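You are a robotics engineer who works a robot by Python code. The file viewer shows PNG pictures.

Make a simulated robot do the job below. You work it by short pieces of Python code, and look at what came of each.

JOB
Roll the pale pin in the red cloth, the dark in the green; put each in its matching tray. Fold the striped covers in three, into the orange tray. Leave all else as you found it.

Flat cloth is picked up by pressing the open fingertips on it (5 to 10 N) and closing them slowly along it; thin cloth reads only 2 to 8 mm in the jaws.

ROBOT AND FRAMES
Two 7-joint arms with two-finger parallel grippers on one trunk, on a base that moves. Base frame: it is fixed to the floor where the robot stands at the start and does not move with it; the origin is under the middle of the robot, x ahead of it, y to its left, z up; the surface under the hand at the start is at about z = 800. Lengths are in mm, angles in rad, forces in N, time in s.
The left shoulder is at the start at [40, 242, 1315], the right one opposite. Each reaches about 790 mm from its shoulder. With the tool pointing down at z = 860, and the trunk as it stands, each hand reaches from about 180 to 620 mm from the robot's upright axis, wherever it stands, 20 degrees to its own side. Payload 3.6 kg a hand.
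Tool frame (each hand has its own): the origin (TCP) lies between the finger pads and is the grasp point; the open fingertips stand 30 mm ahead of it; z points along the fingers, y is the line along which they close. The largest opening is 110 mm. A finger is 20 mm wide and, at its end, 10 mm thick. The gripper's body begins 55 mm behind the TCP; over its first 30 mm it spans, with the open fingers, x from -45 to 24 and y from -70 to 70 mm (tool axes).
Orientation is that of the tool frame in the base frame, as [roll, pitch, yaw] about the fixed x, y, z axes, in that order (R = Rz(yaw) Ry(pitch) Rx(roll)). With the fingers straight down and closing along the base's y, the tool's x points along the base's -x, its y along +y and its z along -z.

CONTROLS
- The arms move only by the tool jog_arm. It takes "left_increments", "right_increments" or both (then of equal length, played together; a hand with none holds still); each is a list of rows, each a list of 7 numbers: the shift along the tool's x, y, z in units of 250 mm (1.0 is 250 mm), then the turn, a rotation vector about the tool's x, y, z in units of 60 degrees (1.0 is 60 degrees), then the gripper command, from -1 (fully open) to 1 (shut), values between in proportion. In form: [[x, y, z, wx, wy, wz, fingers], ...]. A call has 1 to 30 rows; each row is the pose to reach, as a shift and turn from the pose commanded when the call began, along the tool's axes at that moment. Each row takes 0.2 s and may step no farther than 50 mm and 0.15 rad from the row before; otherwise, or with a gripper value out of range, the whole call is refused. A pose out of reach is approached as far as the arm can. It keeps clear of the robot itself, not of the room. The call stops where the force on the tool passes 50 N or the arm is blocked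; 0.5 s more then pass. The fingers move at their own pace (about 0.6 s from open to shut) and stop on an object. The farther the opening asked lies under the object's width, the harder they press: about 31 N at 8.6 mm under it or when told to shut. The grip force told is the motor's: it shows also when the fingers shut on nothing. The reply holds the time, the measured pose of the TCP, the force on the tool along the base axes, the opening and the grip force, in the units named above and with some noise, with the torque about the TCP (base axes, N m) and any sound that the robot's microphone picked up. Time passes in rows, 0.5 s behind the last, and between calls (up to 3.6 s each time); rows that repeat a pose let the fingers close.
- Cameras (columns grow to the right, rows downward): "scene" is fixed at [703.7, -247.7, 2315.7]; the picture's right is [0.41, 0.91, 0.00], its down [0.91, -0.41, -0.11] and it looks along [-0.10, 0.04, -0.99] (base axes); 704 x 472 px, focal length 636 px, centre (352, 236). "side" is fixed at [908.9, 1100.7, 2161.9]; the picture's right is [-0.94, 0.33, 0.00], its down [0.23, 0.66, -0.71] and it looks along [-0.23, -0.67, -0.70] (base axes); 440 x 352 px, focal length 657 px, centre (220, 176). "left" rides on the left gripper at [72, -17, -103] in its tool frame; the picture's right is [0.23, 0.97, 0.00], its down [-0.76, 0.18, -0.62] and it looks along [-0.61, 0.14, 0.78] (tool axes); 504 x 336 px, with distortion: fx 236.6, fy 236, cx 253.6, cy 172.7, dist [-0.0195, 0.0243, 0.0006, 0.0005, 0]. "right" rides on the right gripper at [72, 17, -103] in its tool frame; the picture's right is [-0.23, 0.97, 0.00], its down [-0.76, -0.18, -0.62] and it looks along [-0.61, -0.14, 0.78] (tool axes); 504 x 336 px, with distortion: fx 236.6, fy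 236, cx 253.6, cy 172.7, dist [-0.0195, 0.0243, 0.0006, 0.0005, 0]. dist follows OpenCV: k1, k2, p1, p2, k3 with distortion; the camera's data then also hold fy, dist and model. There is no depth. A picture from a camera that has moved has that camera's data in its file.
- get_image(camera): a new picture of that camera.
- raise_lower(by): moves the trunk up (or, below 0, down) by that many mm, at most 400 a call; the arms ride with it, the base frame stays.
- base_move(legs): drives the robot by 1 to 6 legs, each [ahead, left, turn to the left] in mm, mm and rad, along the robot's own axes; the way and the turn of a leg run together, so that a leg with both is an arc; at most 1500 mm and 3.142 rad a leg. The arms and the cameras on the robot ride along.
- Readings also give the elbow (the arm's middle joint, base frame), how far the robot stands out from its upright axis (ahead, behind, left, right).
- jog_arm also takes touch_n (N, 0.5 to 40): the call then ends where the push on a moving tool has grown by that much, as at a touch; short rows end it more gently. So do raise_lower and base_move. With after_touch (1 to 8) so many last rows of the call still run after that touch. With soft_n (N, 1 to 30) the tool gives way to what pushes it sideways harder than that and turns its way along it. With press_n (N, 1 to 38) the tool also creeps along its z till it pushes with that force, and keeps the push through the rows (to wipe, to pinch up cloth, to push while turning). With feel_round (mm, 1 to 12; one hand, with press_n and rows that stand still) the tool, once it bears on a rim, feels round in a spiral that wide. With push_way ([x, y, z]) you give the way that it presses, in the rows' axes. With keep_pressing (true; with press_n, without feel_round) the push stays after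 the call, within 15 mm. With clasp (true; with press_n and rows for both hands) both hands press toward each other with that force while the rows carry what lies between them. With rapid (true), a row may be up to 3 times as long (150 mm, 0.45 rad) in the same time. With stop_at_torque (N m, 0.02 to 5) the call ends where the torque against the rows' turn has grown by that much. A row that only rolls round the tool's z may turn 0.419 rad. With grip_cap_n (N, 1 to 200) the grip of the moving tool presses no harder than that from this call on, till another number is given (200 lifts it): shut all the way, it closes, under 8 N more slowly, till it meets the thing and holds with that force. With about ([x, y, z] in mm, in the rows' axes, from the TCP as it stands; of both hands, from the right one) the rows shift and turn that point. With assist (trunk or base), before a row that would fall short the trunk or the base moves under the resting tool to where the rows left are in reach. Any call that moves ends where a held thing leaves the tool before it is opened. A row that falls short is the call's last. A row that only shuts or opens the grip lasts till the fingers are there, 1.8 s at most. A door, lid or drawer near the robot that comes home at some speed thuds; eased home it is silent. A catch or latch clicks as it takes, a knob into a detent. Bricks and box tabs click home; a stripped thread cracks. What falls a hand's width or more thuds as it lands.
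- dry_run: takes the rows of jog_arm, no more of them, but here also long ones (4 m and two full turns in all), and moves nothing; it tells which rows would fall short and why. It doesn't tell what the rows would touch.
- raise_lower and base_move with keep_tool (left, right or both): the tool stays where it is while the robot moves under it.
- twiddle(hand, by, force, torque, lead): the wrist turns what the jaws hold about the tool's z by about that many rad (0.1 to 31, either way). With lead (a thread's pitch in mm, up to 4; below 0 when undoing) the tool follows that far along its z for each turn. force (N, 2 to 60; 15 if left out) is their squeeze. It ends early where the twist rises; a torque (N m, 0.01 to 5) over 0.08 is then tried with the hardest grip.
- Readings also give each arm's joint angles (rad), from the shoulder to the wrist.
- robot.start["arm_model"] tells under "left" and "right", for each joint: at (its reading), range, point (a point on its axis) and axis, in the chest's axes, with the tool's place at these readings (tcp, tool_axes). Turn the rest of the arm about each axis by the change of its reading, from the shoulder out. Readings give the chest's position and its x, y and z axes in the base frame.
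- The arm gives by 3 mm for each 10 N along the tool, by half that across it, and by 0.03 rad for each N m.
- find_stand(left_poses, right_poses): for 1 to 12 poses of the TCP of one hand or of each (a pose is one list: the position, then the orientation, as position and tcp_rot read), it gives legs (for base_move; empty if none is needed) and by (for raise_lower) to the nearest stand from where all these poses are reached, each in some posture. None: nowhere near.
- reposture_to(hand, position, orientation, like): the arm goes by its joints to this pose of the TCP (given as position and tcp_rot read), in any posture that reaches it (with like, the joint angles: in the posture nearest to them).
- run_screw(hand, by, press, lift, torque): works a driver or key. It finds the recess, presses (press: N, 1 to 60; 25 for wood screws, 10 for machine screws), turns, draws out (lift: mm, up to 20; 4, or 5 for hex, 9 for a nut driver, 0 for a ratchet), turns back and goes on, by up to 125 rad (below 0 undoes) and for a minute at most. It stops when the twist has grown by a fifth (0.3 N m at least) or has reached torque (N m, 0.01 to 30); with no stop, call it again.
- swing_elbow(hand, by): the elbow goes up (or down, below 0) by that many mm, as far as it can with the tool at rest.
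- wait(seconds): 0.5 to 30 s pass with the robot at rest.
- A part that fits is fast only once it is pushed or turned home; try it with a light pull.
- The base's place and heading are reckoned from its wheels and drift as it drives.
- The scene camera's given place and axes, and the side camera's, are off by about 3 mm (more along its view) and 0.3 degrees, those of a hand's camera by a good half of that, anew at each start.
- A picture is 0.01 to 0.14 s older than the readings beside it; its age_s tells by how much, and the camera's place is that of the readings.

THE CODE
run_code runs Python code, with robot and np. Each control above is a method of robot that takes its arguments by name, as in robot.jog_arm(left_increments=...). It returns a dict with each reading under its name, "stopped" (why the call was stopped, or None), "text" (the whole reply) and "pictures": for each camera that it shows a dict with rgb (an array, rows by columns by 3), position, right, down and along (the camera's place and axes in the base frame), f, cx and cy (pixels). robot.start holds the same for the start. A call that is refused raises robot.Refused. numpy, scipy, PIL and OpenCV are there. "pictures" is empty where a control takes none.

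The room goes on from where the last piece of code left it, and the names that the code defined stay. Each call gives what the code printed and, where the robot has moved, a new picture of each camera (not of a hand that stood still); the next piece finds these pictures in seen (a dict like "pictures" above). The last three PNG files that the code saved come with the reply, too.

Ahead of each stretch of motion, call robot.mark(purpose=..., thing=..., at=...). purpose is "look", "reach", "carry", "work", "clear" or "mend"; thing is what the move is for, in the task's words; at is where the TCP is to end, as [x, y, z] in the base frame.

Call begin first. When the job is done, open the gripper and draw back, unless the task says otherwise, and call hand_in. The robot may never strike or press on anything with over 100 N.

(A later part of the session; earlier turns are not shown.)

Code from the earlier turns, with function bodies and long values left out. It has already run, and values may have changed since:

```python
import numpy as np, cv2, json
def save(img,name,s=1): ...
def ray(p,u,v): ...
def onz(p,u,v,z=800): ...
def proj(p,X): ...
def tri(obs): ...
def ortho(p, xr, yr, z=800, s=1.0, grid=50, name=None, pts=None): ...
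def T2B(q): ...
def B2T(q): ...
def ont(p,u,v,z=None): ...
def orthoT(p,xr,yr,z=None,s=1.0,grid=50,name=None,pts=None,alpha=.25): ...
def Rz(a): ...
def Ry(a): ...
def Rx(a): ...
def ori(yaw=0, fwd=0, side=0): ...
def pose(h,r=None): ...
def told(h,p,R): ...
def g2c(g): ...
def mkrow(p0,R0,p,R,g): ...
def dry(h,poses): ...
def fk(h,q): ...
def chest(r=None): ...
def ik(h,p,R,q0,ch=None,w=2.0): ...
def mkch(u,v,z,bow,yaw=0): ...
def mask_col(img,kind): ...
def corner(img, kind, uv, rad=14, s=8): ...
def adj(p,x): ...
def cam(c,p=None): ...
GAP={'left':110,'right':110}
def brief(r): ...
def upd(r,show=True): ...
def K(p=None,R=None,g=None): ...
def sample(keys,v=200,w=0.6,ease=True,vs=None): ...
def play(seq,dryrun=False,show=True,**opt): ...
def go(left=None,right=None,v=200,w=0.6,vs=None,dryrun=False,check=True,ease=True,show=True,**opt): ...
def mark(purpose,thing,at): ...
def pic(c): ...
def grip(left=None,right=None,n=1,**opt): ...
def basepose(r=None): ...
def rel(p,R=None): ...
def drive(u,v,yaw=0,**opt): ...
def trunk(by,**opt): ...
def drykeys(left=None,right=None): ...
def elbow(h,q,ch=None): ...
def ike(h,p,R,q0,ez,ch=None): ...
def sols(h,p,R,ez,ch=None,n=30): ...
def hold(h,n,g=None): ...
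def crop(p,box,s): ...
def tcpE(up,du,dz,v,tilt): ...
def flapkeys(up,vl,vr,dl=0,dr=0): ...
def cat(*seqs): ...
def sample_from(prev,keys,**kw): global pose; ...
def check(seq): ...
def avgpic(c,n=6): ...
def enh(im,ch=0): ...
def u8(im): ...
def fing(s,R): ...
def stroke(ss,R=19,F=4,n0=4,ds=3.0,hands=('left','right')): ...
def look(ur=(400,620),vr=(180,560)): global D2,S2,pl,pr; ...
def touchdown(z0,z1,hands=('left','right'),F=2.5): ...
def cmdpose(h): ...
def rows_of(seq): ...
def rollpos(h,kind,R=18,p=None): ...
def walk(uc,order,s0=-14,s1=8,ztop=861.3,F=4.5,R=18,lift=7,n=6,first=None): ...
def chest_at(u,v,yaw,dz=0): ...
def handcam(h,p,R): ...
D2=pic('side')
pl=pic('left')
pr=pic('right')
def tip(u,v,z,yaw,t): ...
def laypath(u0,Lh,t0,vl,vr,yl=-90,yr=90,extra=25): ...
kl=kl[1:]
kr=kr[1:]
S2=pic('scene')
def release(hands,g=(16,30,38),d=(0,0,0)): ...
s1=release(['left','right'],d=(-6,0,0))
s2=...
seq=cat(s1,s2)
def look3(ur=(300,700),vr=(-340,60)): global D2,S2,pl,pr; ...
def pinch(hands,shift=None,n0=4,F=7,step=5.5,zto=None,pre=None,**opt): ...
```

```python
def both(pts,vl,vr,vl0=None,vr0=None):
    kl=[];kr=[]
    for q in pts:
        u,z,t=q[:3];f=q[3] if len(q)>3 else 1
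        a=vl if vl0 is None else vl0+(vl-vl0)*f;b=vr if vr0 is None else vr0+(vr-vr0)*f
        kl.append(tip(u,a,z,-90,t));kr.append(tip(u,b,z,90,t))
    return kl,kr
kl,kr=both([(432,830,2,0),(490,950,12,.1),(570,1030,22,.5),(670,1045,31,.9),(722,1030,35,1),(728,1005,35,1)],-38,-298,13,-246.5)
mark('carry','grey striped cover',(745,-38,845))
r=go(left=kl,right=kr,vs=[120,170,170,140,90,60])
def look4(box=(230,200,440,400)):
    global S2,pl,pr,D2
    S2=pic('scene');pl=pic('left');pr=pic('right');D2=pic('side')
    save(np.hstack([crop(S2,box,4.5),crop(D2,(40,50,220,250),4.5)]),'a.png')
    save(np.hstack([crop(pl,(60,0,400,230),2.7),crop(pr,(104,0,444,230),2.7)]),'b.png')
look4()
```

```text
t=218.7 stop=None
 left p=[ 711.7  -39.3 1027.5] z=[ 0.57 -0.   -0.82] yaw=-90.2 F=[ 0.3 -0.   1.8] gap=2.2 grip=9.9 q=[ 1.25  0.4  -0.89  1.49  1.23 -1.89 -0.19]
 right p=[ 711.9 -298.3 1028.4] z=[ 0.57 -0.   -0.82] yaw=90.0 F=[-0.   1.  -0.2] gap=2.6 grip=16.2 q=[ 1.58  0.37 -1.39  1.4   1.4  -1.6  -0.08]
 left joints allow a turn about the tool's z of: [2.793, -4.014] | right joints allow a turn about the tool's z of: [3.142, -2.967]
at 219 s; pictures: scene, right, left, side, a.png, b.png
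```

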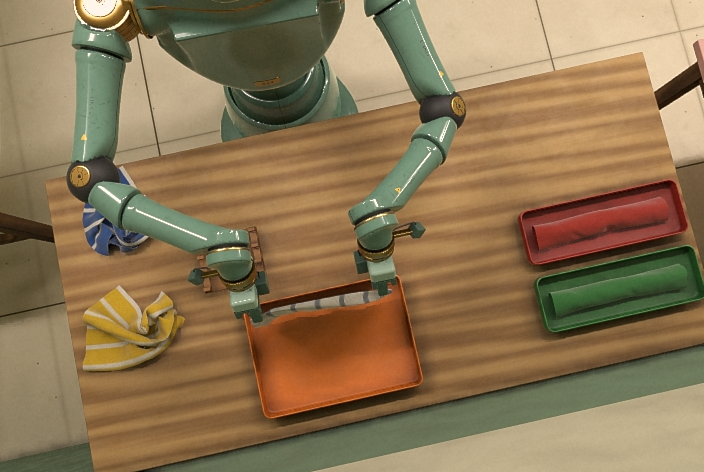

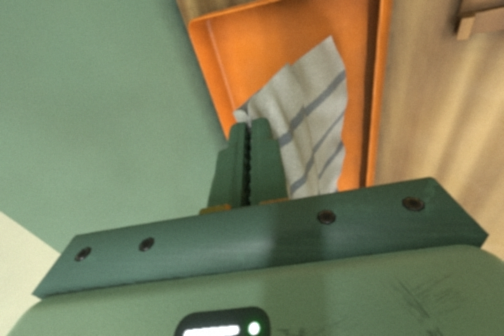

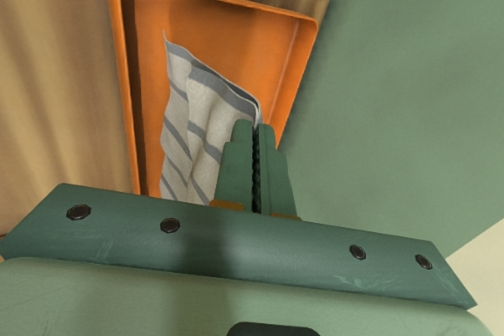

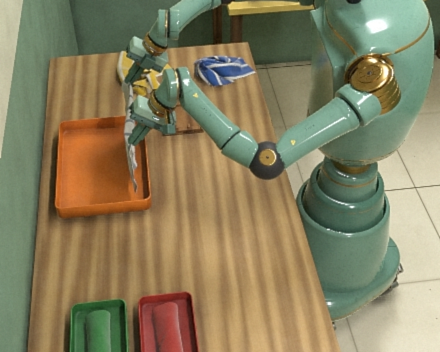

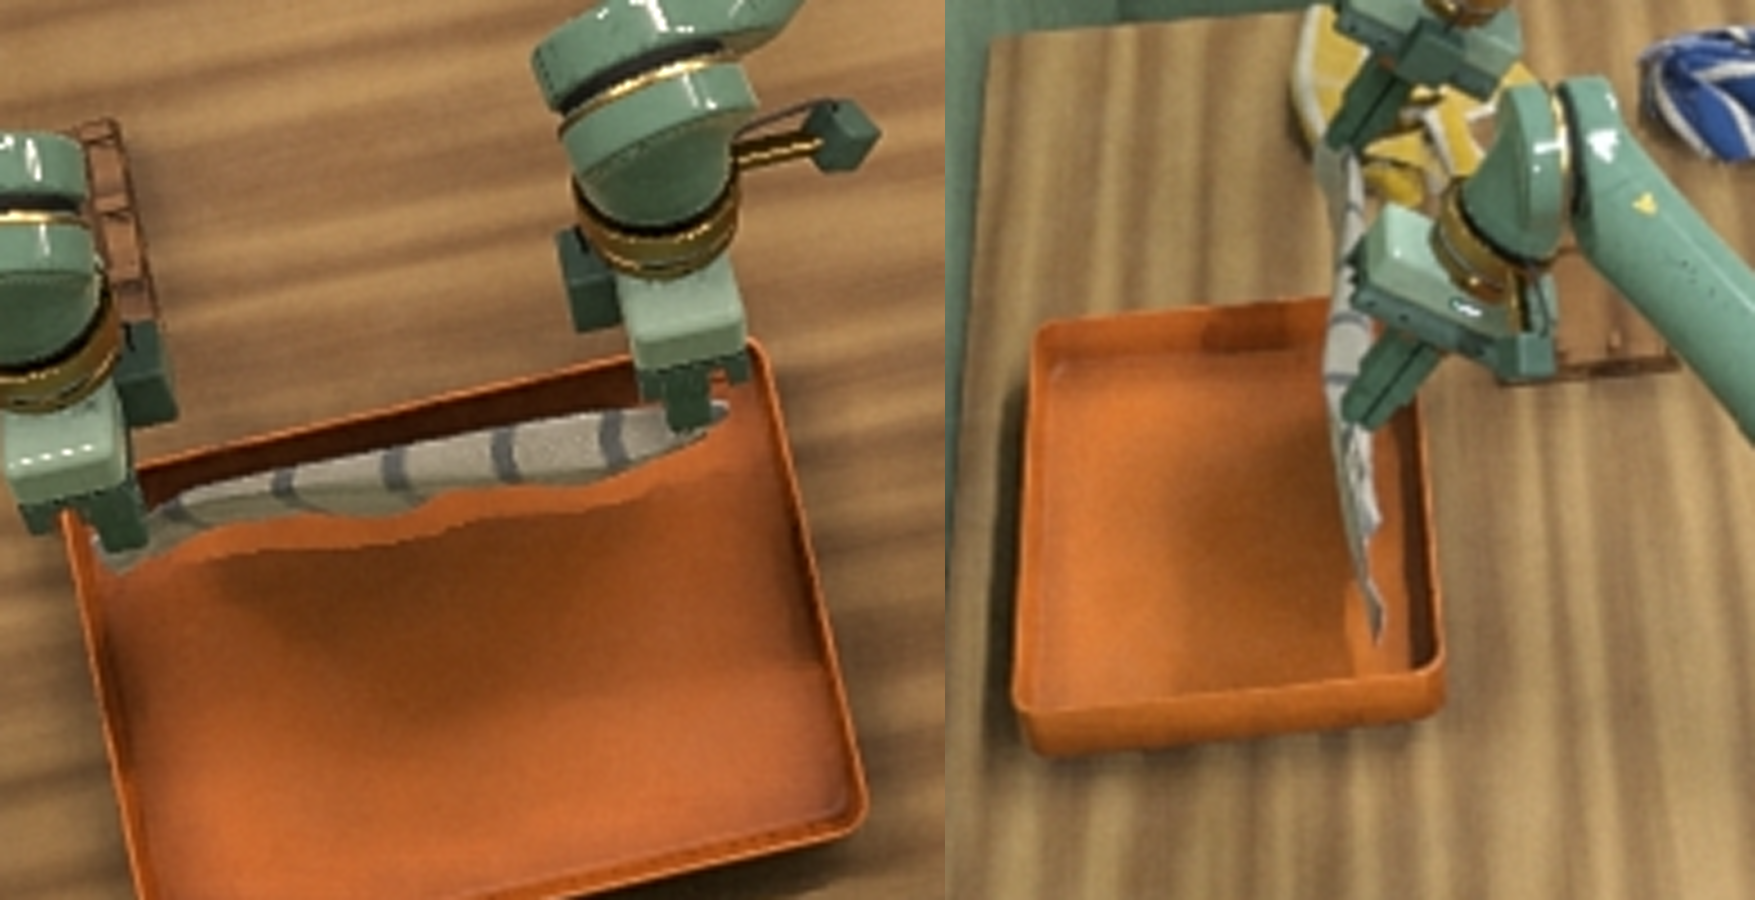

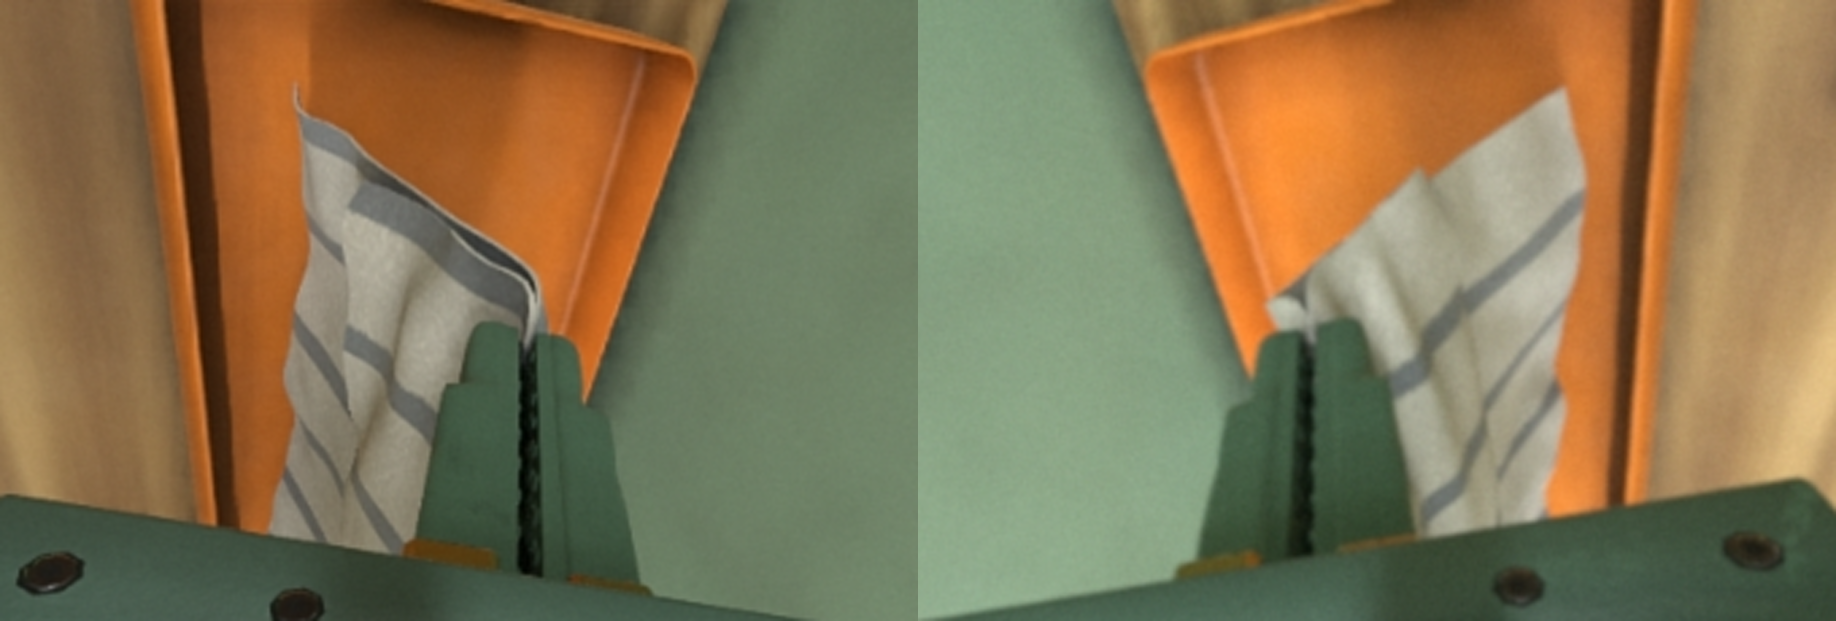

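```python
def onv(p,u,v,vv):
    d=B2T(ray(p,u,v));o=B2T(p['position']);return o+d*(vv-o[1])/d[1]
def onu(p,u,v,uu):
    d=B2T(ray(p,u,v));o=B2T(p['position']);return o+d*(uu-o[0])/d[0]
for n,a,b in[('C',(169.6,32.6),(136.4,193.1)),('A',(192.6,67.4),(136.7,165.6))]:
    X,e=tri([(pl,*a),(D2,*b)]);print(n,B2T(X),e)
for n,a in[('C',(343.3,32.6)),('A',(290,62))]:
    print(n,onv(pr,*a,-313),onu(pr,*a,735))
for h in('left','right'): p,R=pose(h);print(p+30*R[:,2])
```

```text
C [731.79 -21.79 836.93] [array([-2.5, -1.5]), array([-0.8, -0.4])]
A [717.77 -24.11 935.87] [array([2.8, 2.1]), array([0.7, 0.5])]
C [ 729.69 -313.    829.09] [ 735.   -309.63  812.98]
A [ 747.23 -313.    912.88] [ 735.   -319.5   934.49]
[ 728.89  -39.4  1002.92]
[ 728.88 -298.3  1003.67]
at 219 s; pictures: none, as the robot has not moved
```

```python
mark('work','grey striped cover',(740,-38,842))
kl,kr=both([(737,977,35),(774,935,38),(805,897,42),(810,882,42)],-39,-298.5)
r=go(left=kl,right=kr,v=70)
look4()
```

```text
t=222.1 stop=None
 left p=[789.1 -39.4 904. ] z=[ 0.67 -0.   -0.75] yaw=-89.9 F=[0.3 0.3 1.9] gap=2.2 grip=10.1 q=[ 1.19  0.24 -0.99  0.96  0.79 -1.18 -0.54]
 right p=[ 790.1 -298.9  903.7] z=[ 0.67  0.   -0.74] yaw=90.1 F=[-0.3  1.5  0. ] gap=2.2 grip=16.8 q=[ 1.39  0.14 -1.44  0.82  0.99 -1.02 -0.4 ]
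 left joints allow a turn about the tool's z of: [2.793, -4.363] | right joints allow a turn about the tool's z of: [4.189, -2.793]
at 223 s; pictures: scene, right, left, side, a.png, b.png
```

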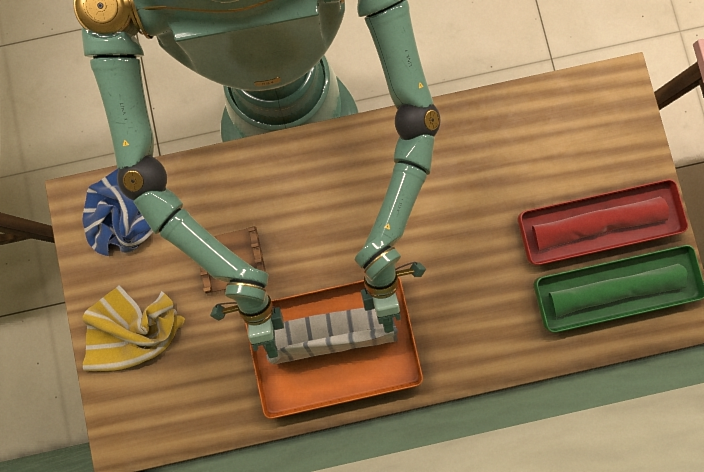

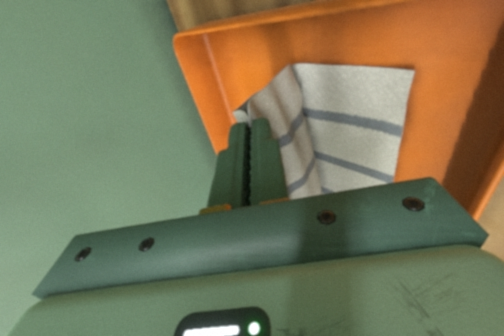

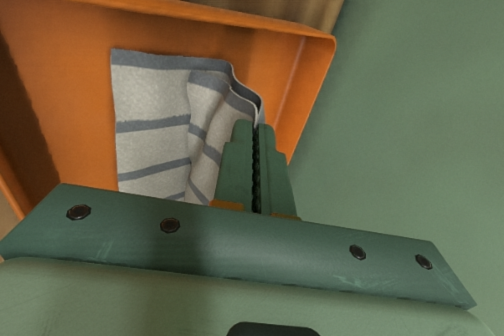

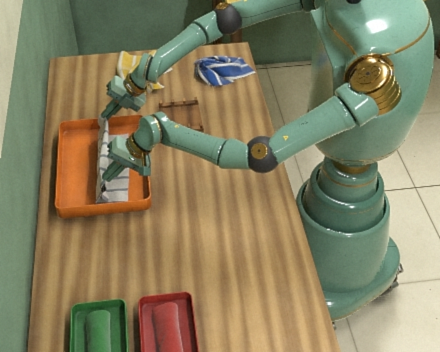

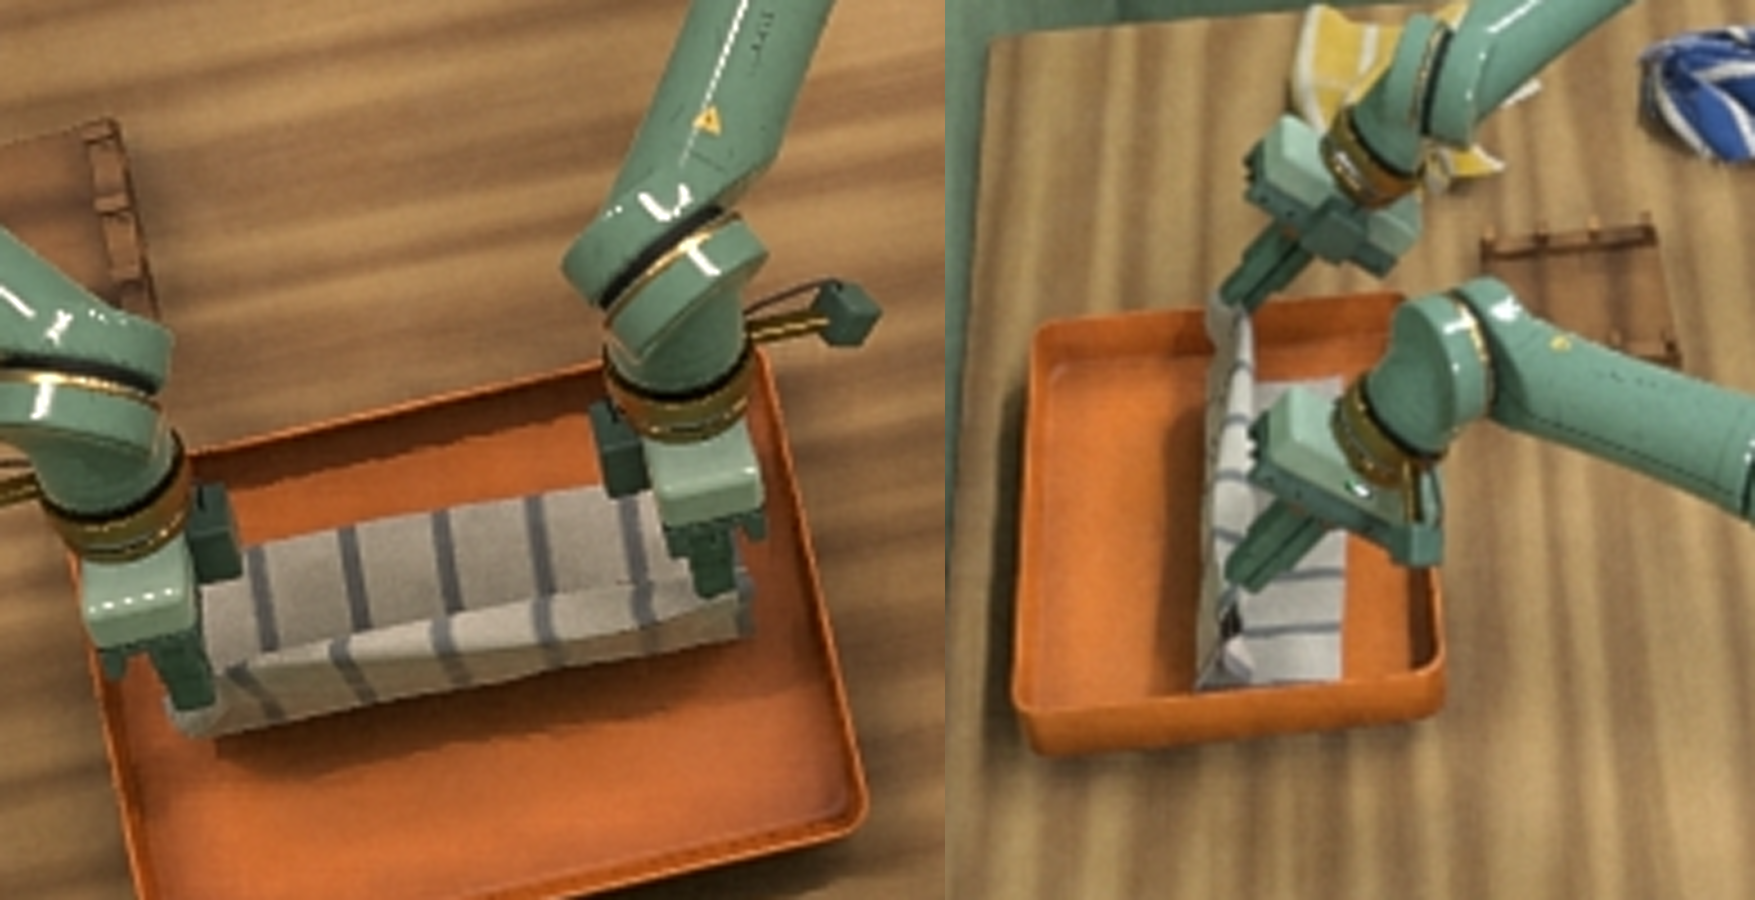

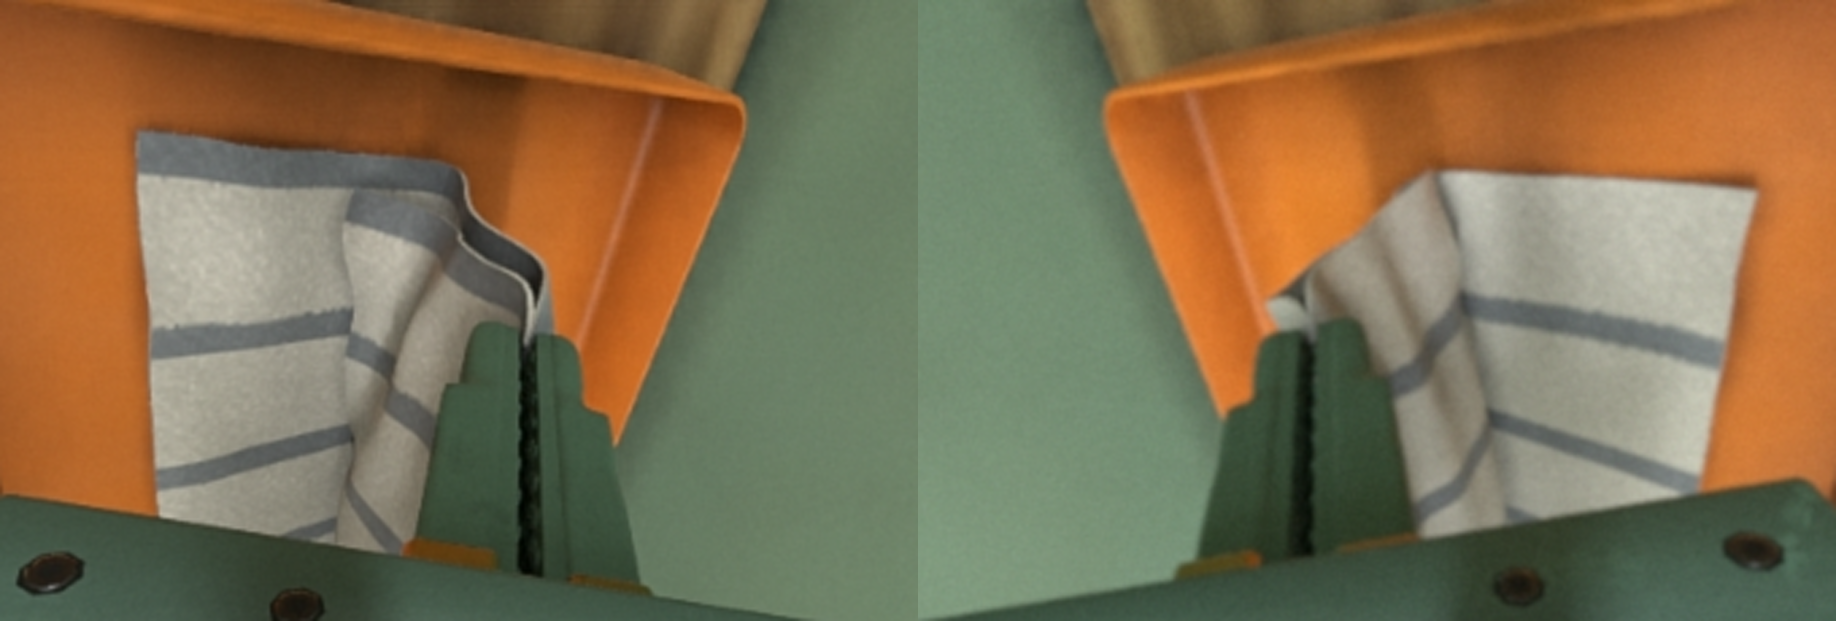

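```python
print('L C',ont(pl,111,49,803),'Aedge',ont(pl,191,72,805),onv(pl,191,72,-24),'Aedge2',ont(pl,189,130,805),'bend',onv(pl,230,63,-22),'A bend',onv(pl,231,86,-24))
print('R C',ont(pr,414.5,70,803),'Aedge',ont(pr,296,63.5,805),onv(pr,296,63.5,-314),ont(pr,316,150,805))
S3=avgpic('scene');D3=avgpic('side');save(u8(crop(D3,(80,105,150,220),9)*1.2),'b.png')
orthoT(dict(S3,rgb=u8(S3['rgb']*1.2)),(680,900),(-360,20),z=806,s=4,grid=20,name='a.png');
```

```text
L C [754.7  -15.89 803.  ] Aedge [807.71 -29.26 805.  ] [799.23 -24.   818.97] Aedge2 [809.72 -80.85 805.  ] bend [843.26 -22.   805.92] A bend [814.71 -24.   845.37]
R C [ 744.86 -311.27  803.  ] Aedge [ 826.83 -316.05  805.  ] [ 831.22 -314.    798.94] [ 814.99 -235.07  805.  ]
at 223 s; pictures: b.png, a.png
```

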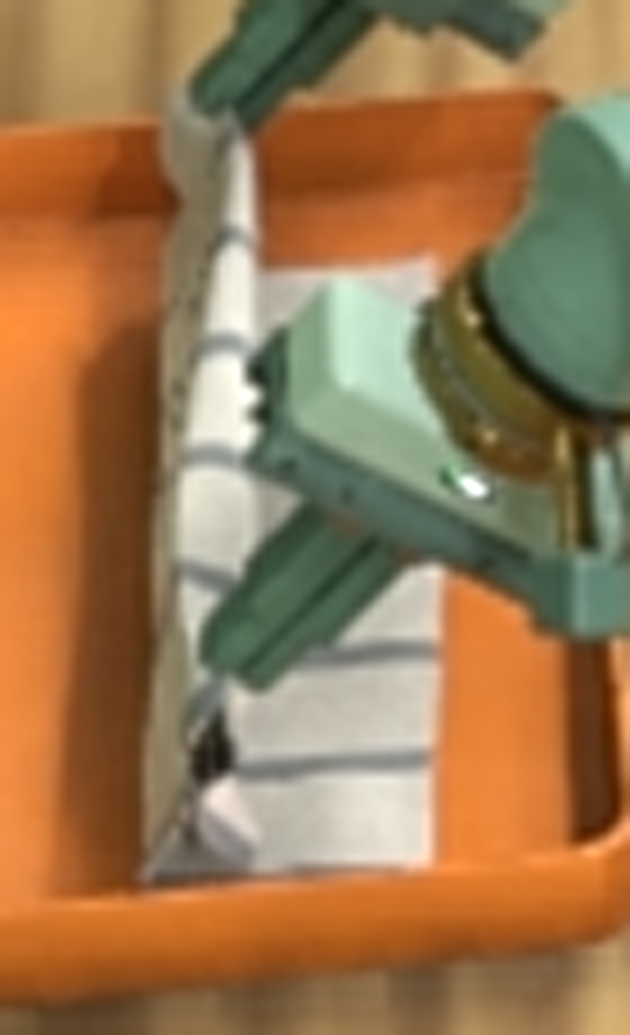

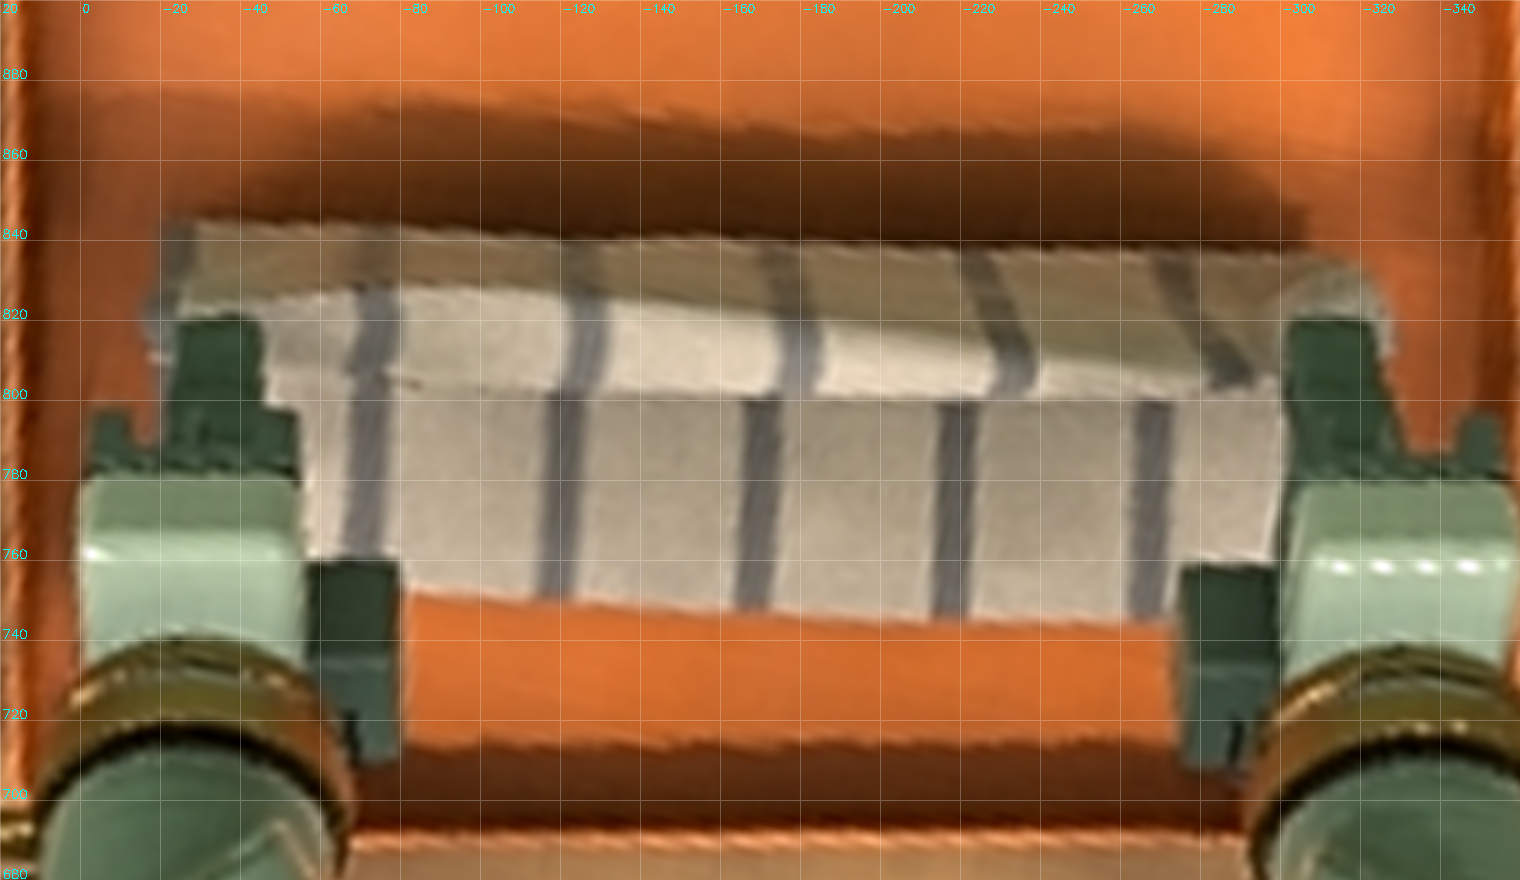

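```python
L=[(832,884,48),(829,877,47),(806,875,42),(783,859,33),(769,836,25),(765,816,20)]
Rr=[(818,884,48),(817,879,47),(795,875,42),(772,858,33),(758,836,25),(754,816,20)]
kl=[tip(u,-37,z,-90,t) for u,z,t in L];kr=[tip(u,-297,z,90,t) for u,z,t in Rr]
r=go(left=kl,right=kr,v=60,w=.35)
look4()
```

```text
t=225.4 stop=None
 left p=[755.  -36.  844.1] z=[ 0.34 -0.   -0.94] yaw=-89.7 F=[ 0.1 -0.4  1.5] gap=2.2 grip=9.9 q=[ 1.24  0.1  -0.93  0.6   1.08 -1.37 -0.74]
 right p=[ 744.7 -296.9  844.9] z=[ 0.34  0.   -0.94] yaw=89.7 F=[0.2 1.5 0. ] gap=2.2 grip=16.3 q=[ 1.36  0.   -1.37  0.52  1.38 -1.25 -0.67]
 left joints allow a turn about the tool's z of: [2.269, -3.84] | right joints allow a turn about the tool's z of: [3.665, -2.269]
at 225 s; pictures: scene, right, left, side, a.png, b.png
```

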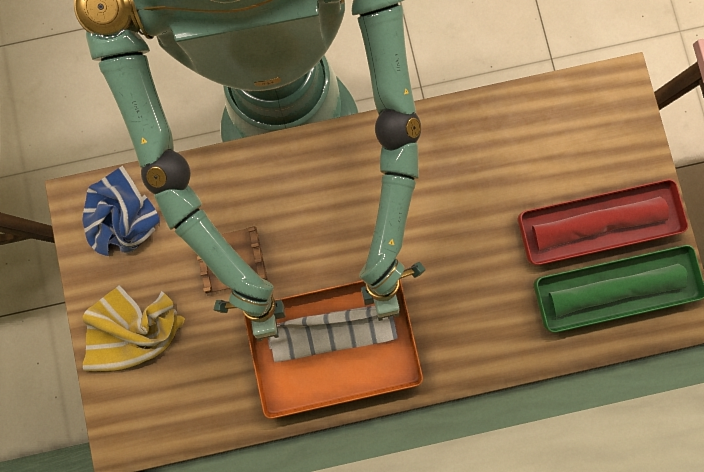

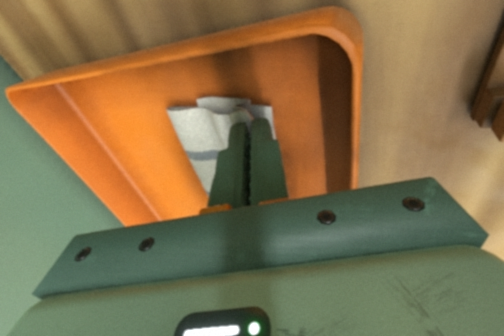

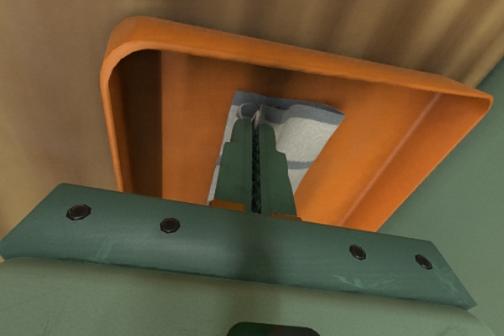

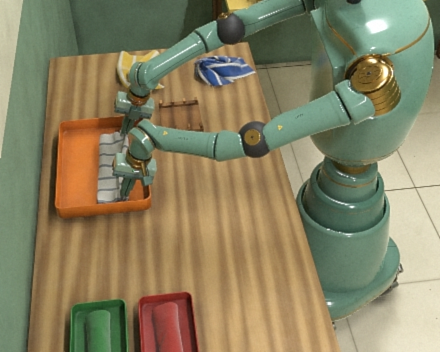

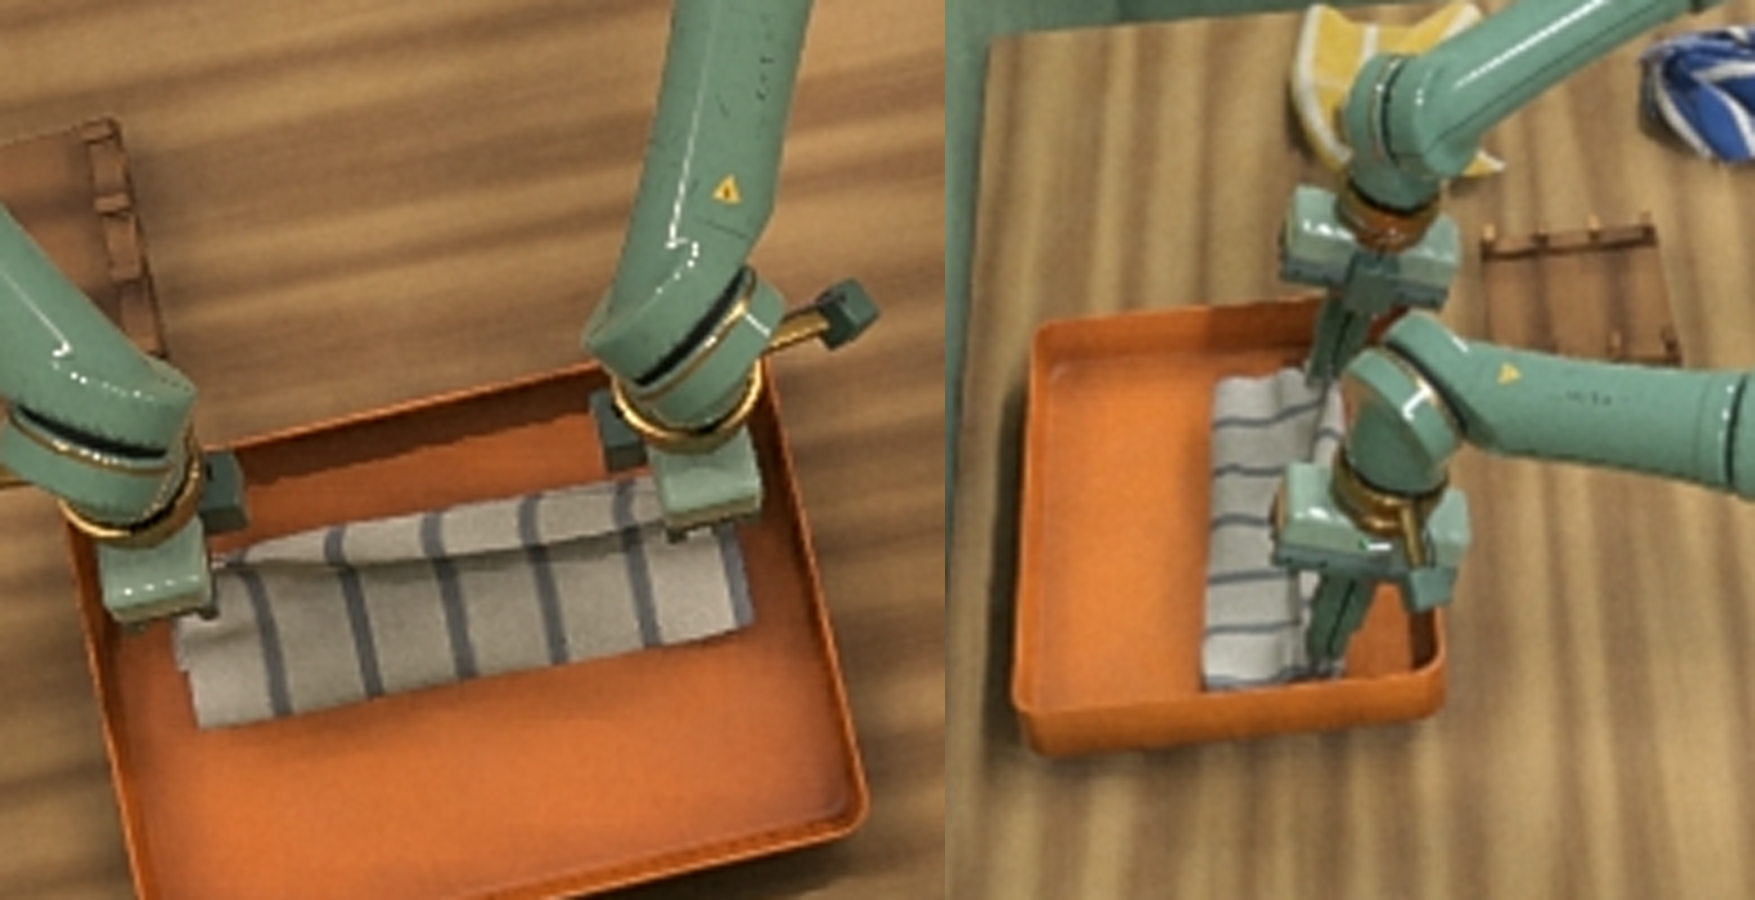

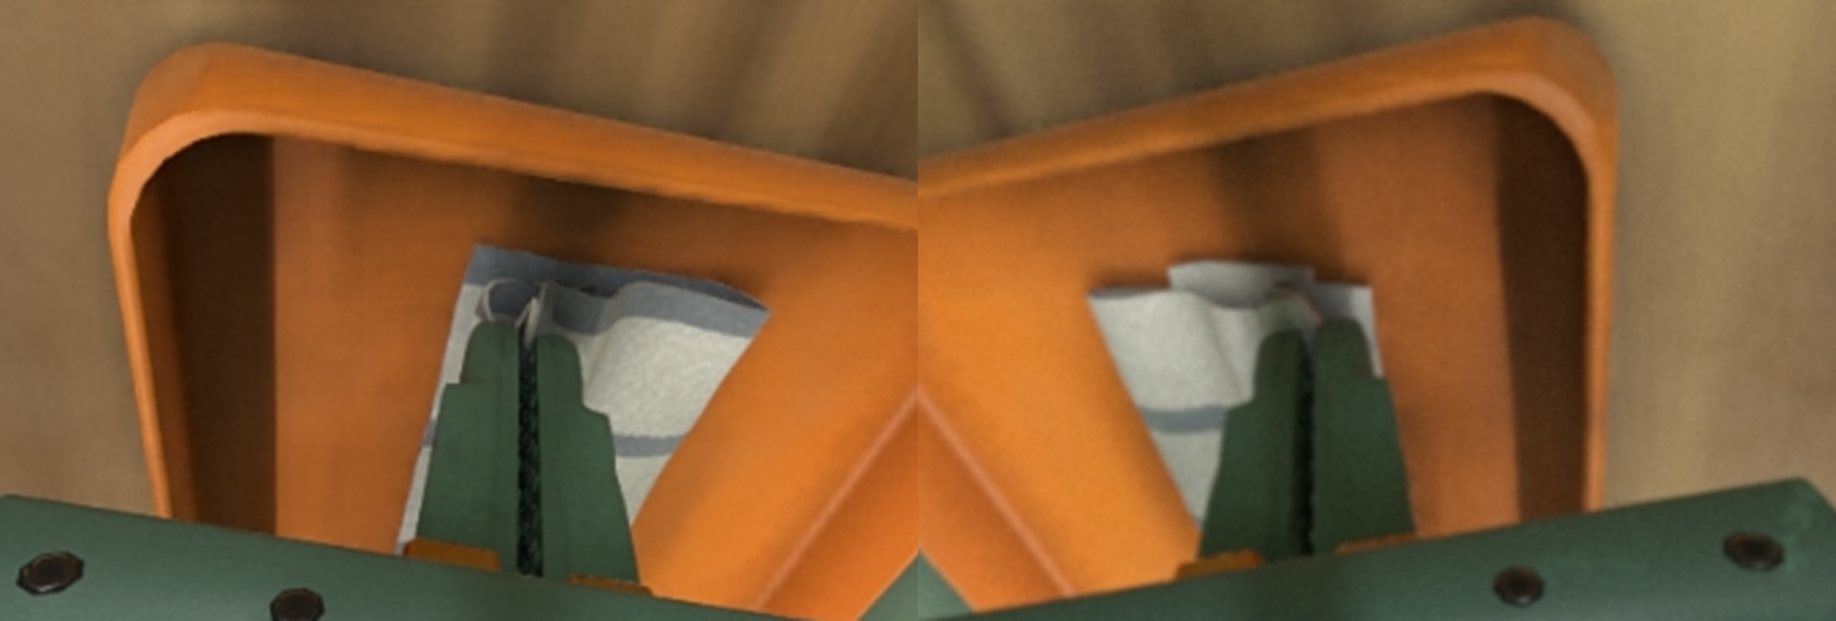

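```python
S3=avgpic('scene')
A=orthoT(pl,(700,880),(-90,10),z=806,s=4,grid=20);B=orthoT(pr,(700,880),(-350,-250),z=806,s=4,grid=20)
save(np.hstack([A,B]),'b.png')
orthoT(dict(S3,rgb=u8(S3['rgb']*1.2)),(680,900),(-360,20),z=806,s=4,grid=20,name='a.png');
```

```text
at 225 s; pictures: b.png, a.png
```

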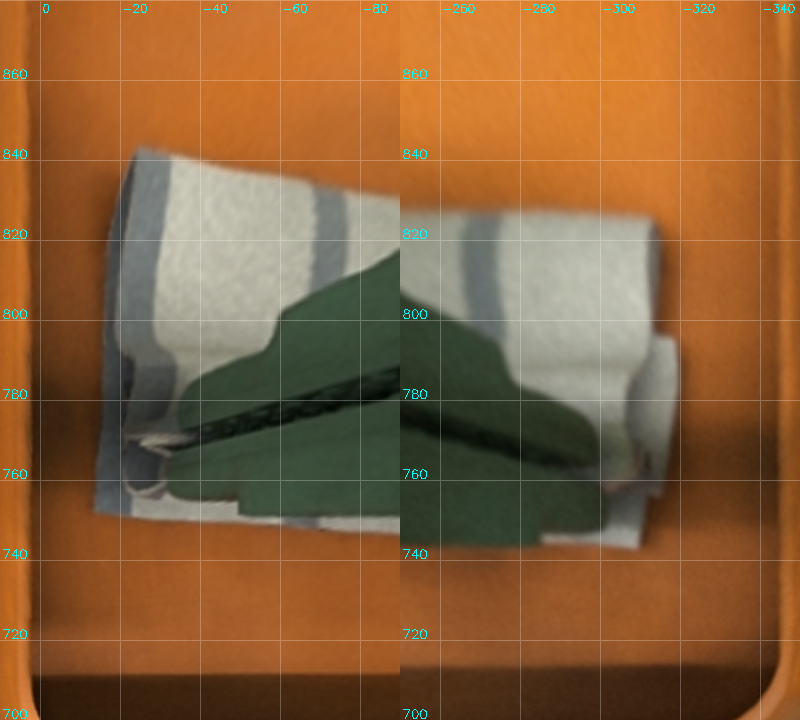

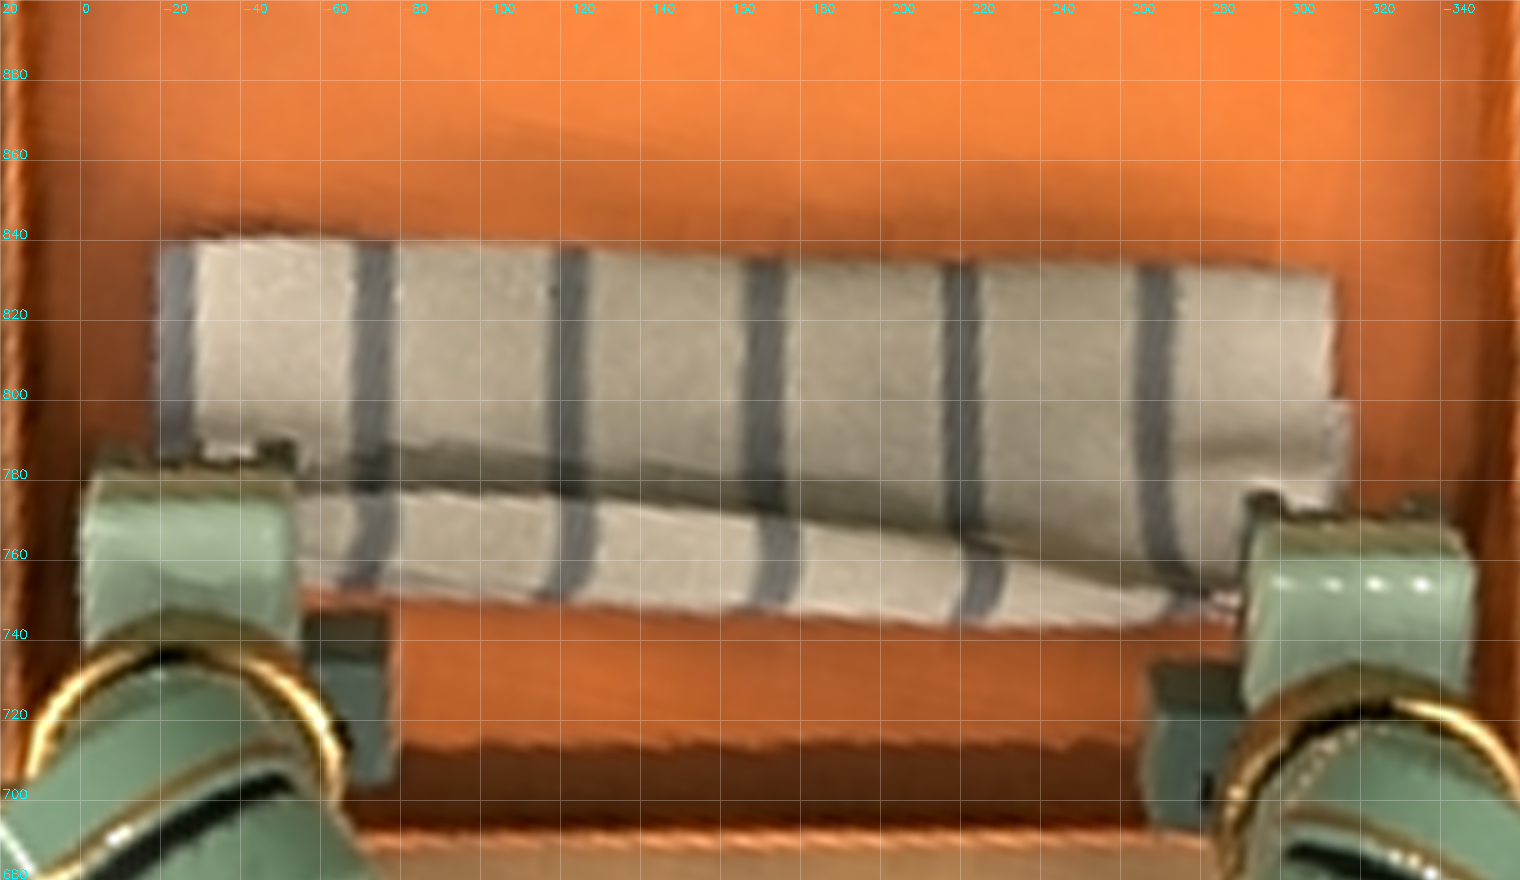

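```python
mark('mend','grey striped cover',(815,-37,890))
L=[(772,845,26),(795,878,38),(824,893,48),(838,884,51),(838,871,51)]
Rr=[(761,845,26),(784,878,38),(811,893,48),(824,884,51),(824,869,51)]
kl=[tip(u,-37,z,-90,t) for u,z,t in L];kr=[tip(u,-297,z,90,t) for u,z,t in Rr]
r=go(left=kl,right=kr,v=70,w=.4)
look4()
```

```text
t=228.0 stop=None
 left p=[814.7 -37.6 890.2] z=[ 0.78  0.   -0.63] yaw=-91.0 F=[0.4 0.4 2.2] gap=2.2 grip=9.8 q=[ 1.18  0.2  -1.02  0.82  0.55 -0.9  -0.54]
 right p=[ 800.4 -296.7  888.1] z=[ 0.77 -0.   -0.63] yaw=90.3 F=[0.1 1.8 0.5] gap=2.2 grip=16.0 q=[ 1.35  0.13 -1.52  0.79  0.73 -0.85 -0.24]
 left joints allow a turn about the tool's z of: [3.142, -4.538] | right joints allow a turn about the tool's z of: [4.363, -3.142]
at 228 s; pictures: scene, right, left, side, a.png, b.png
```

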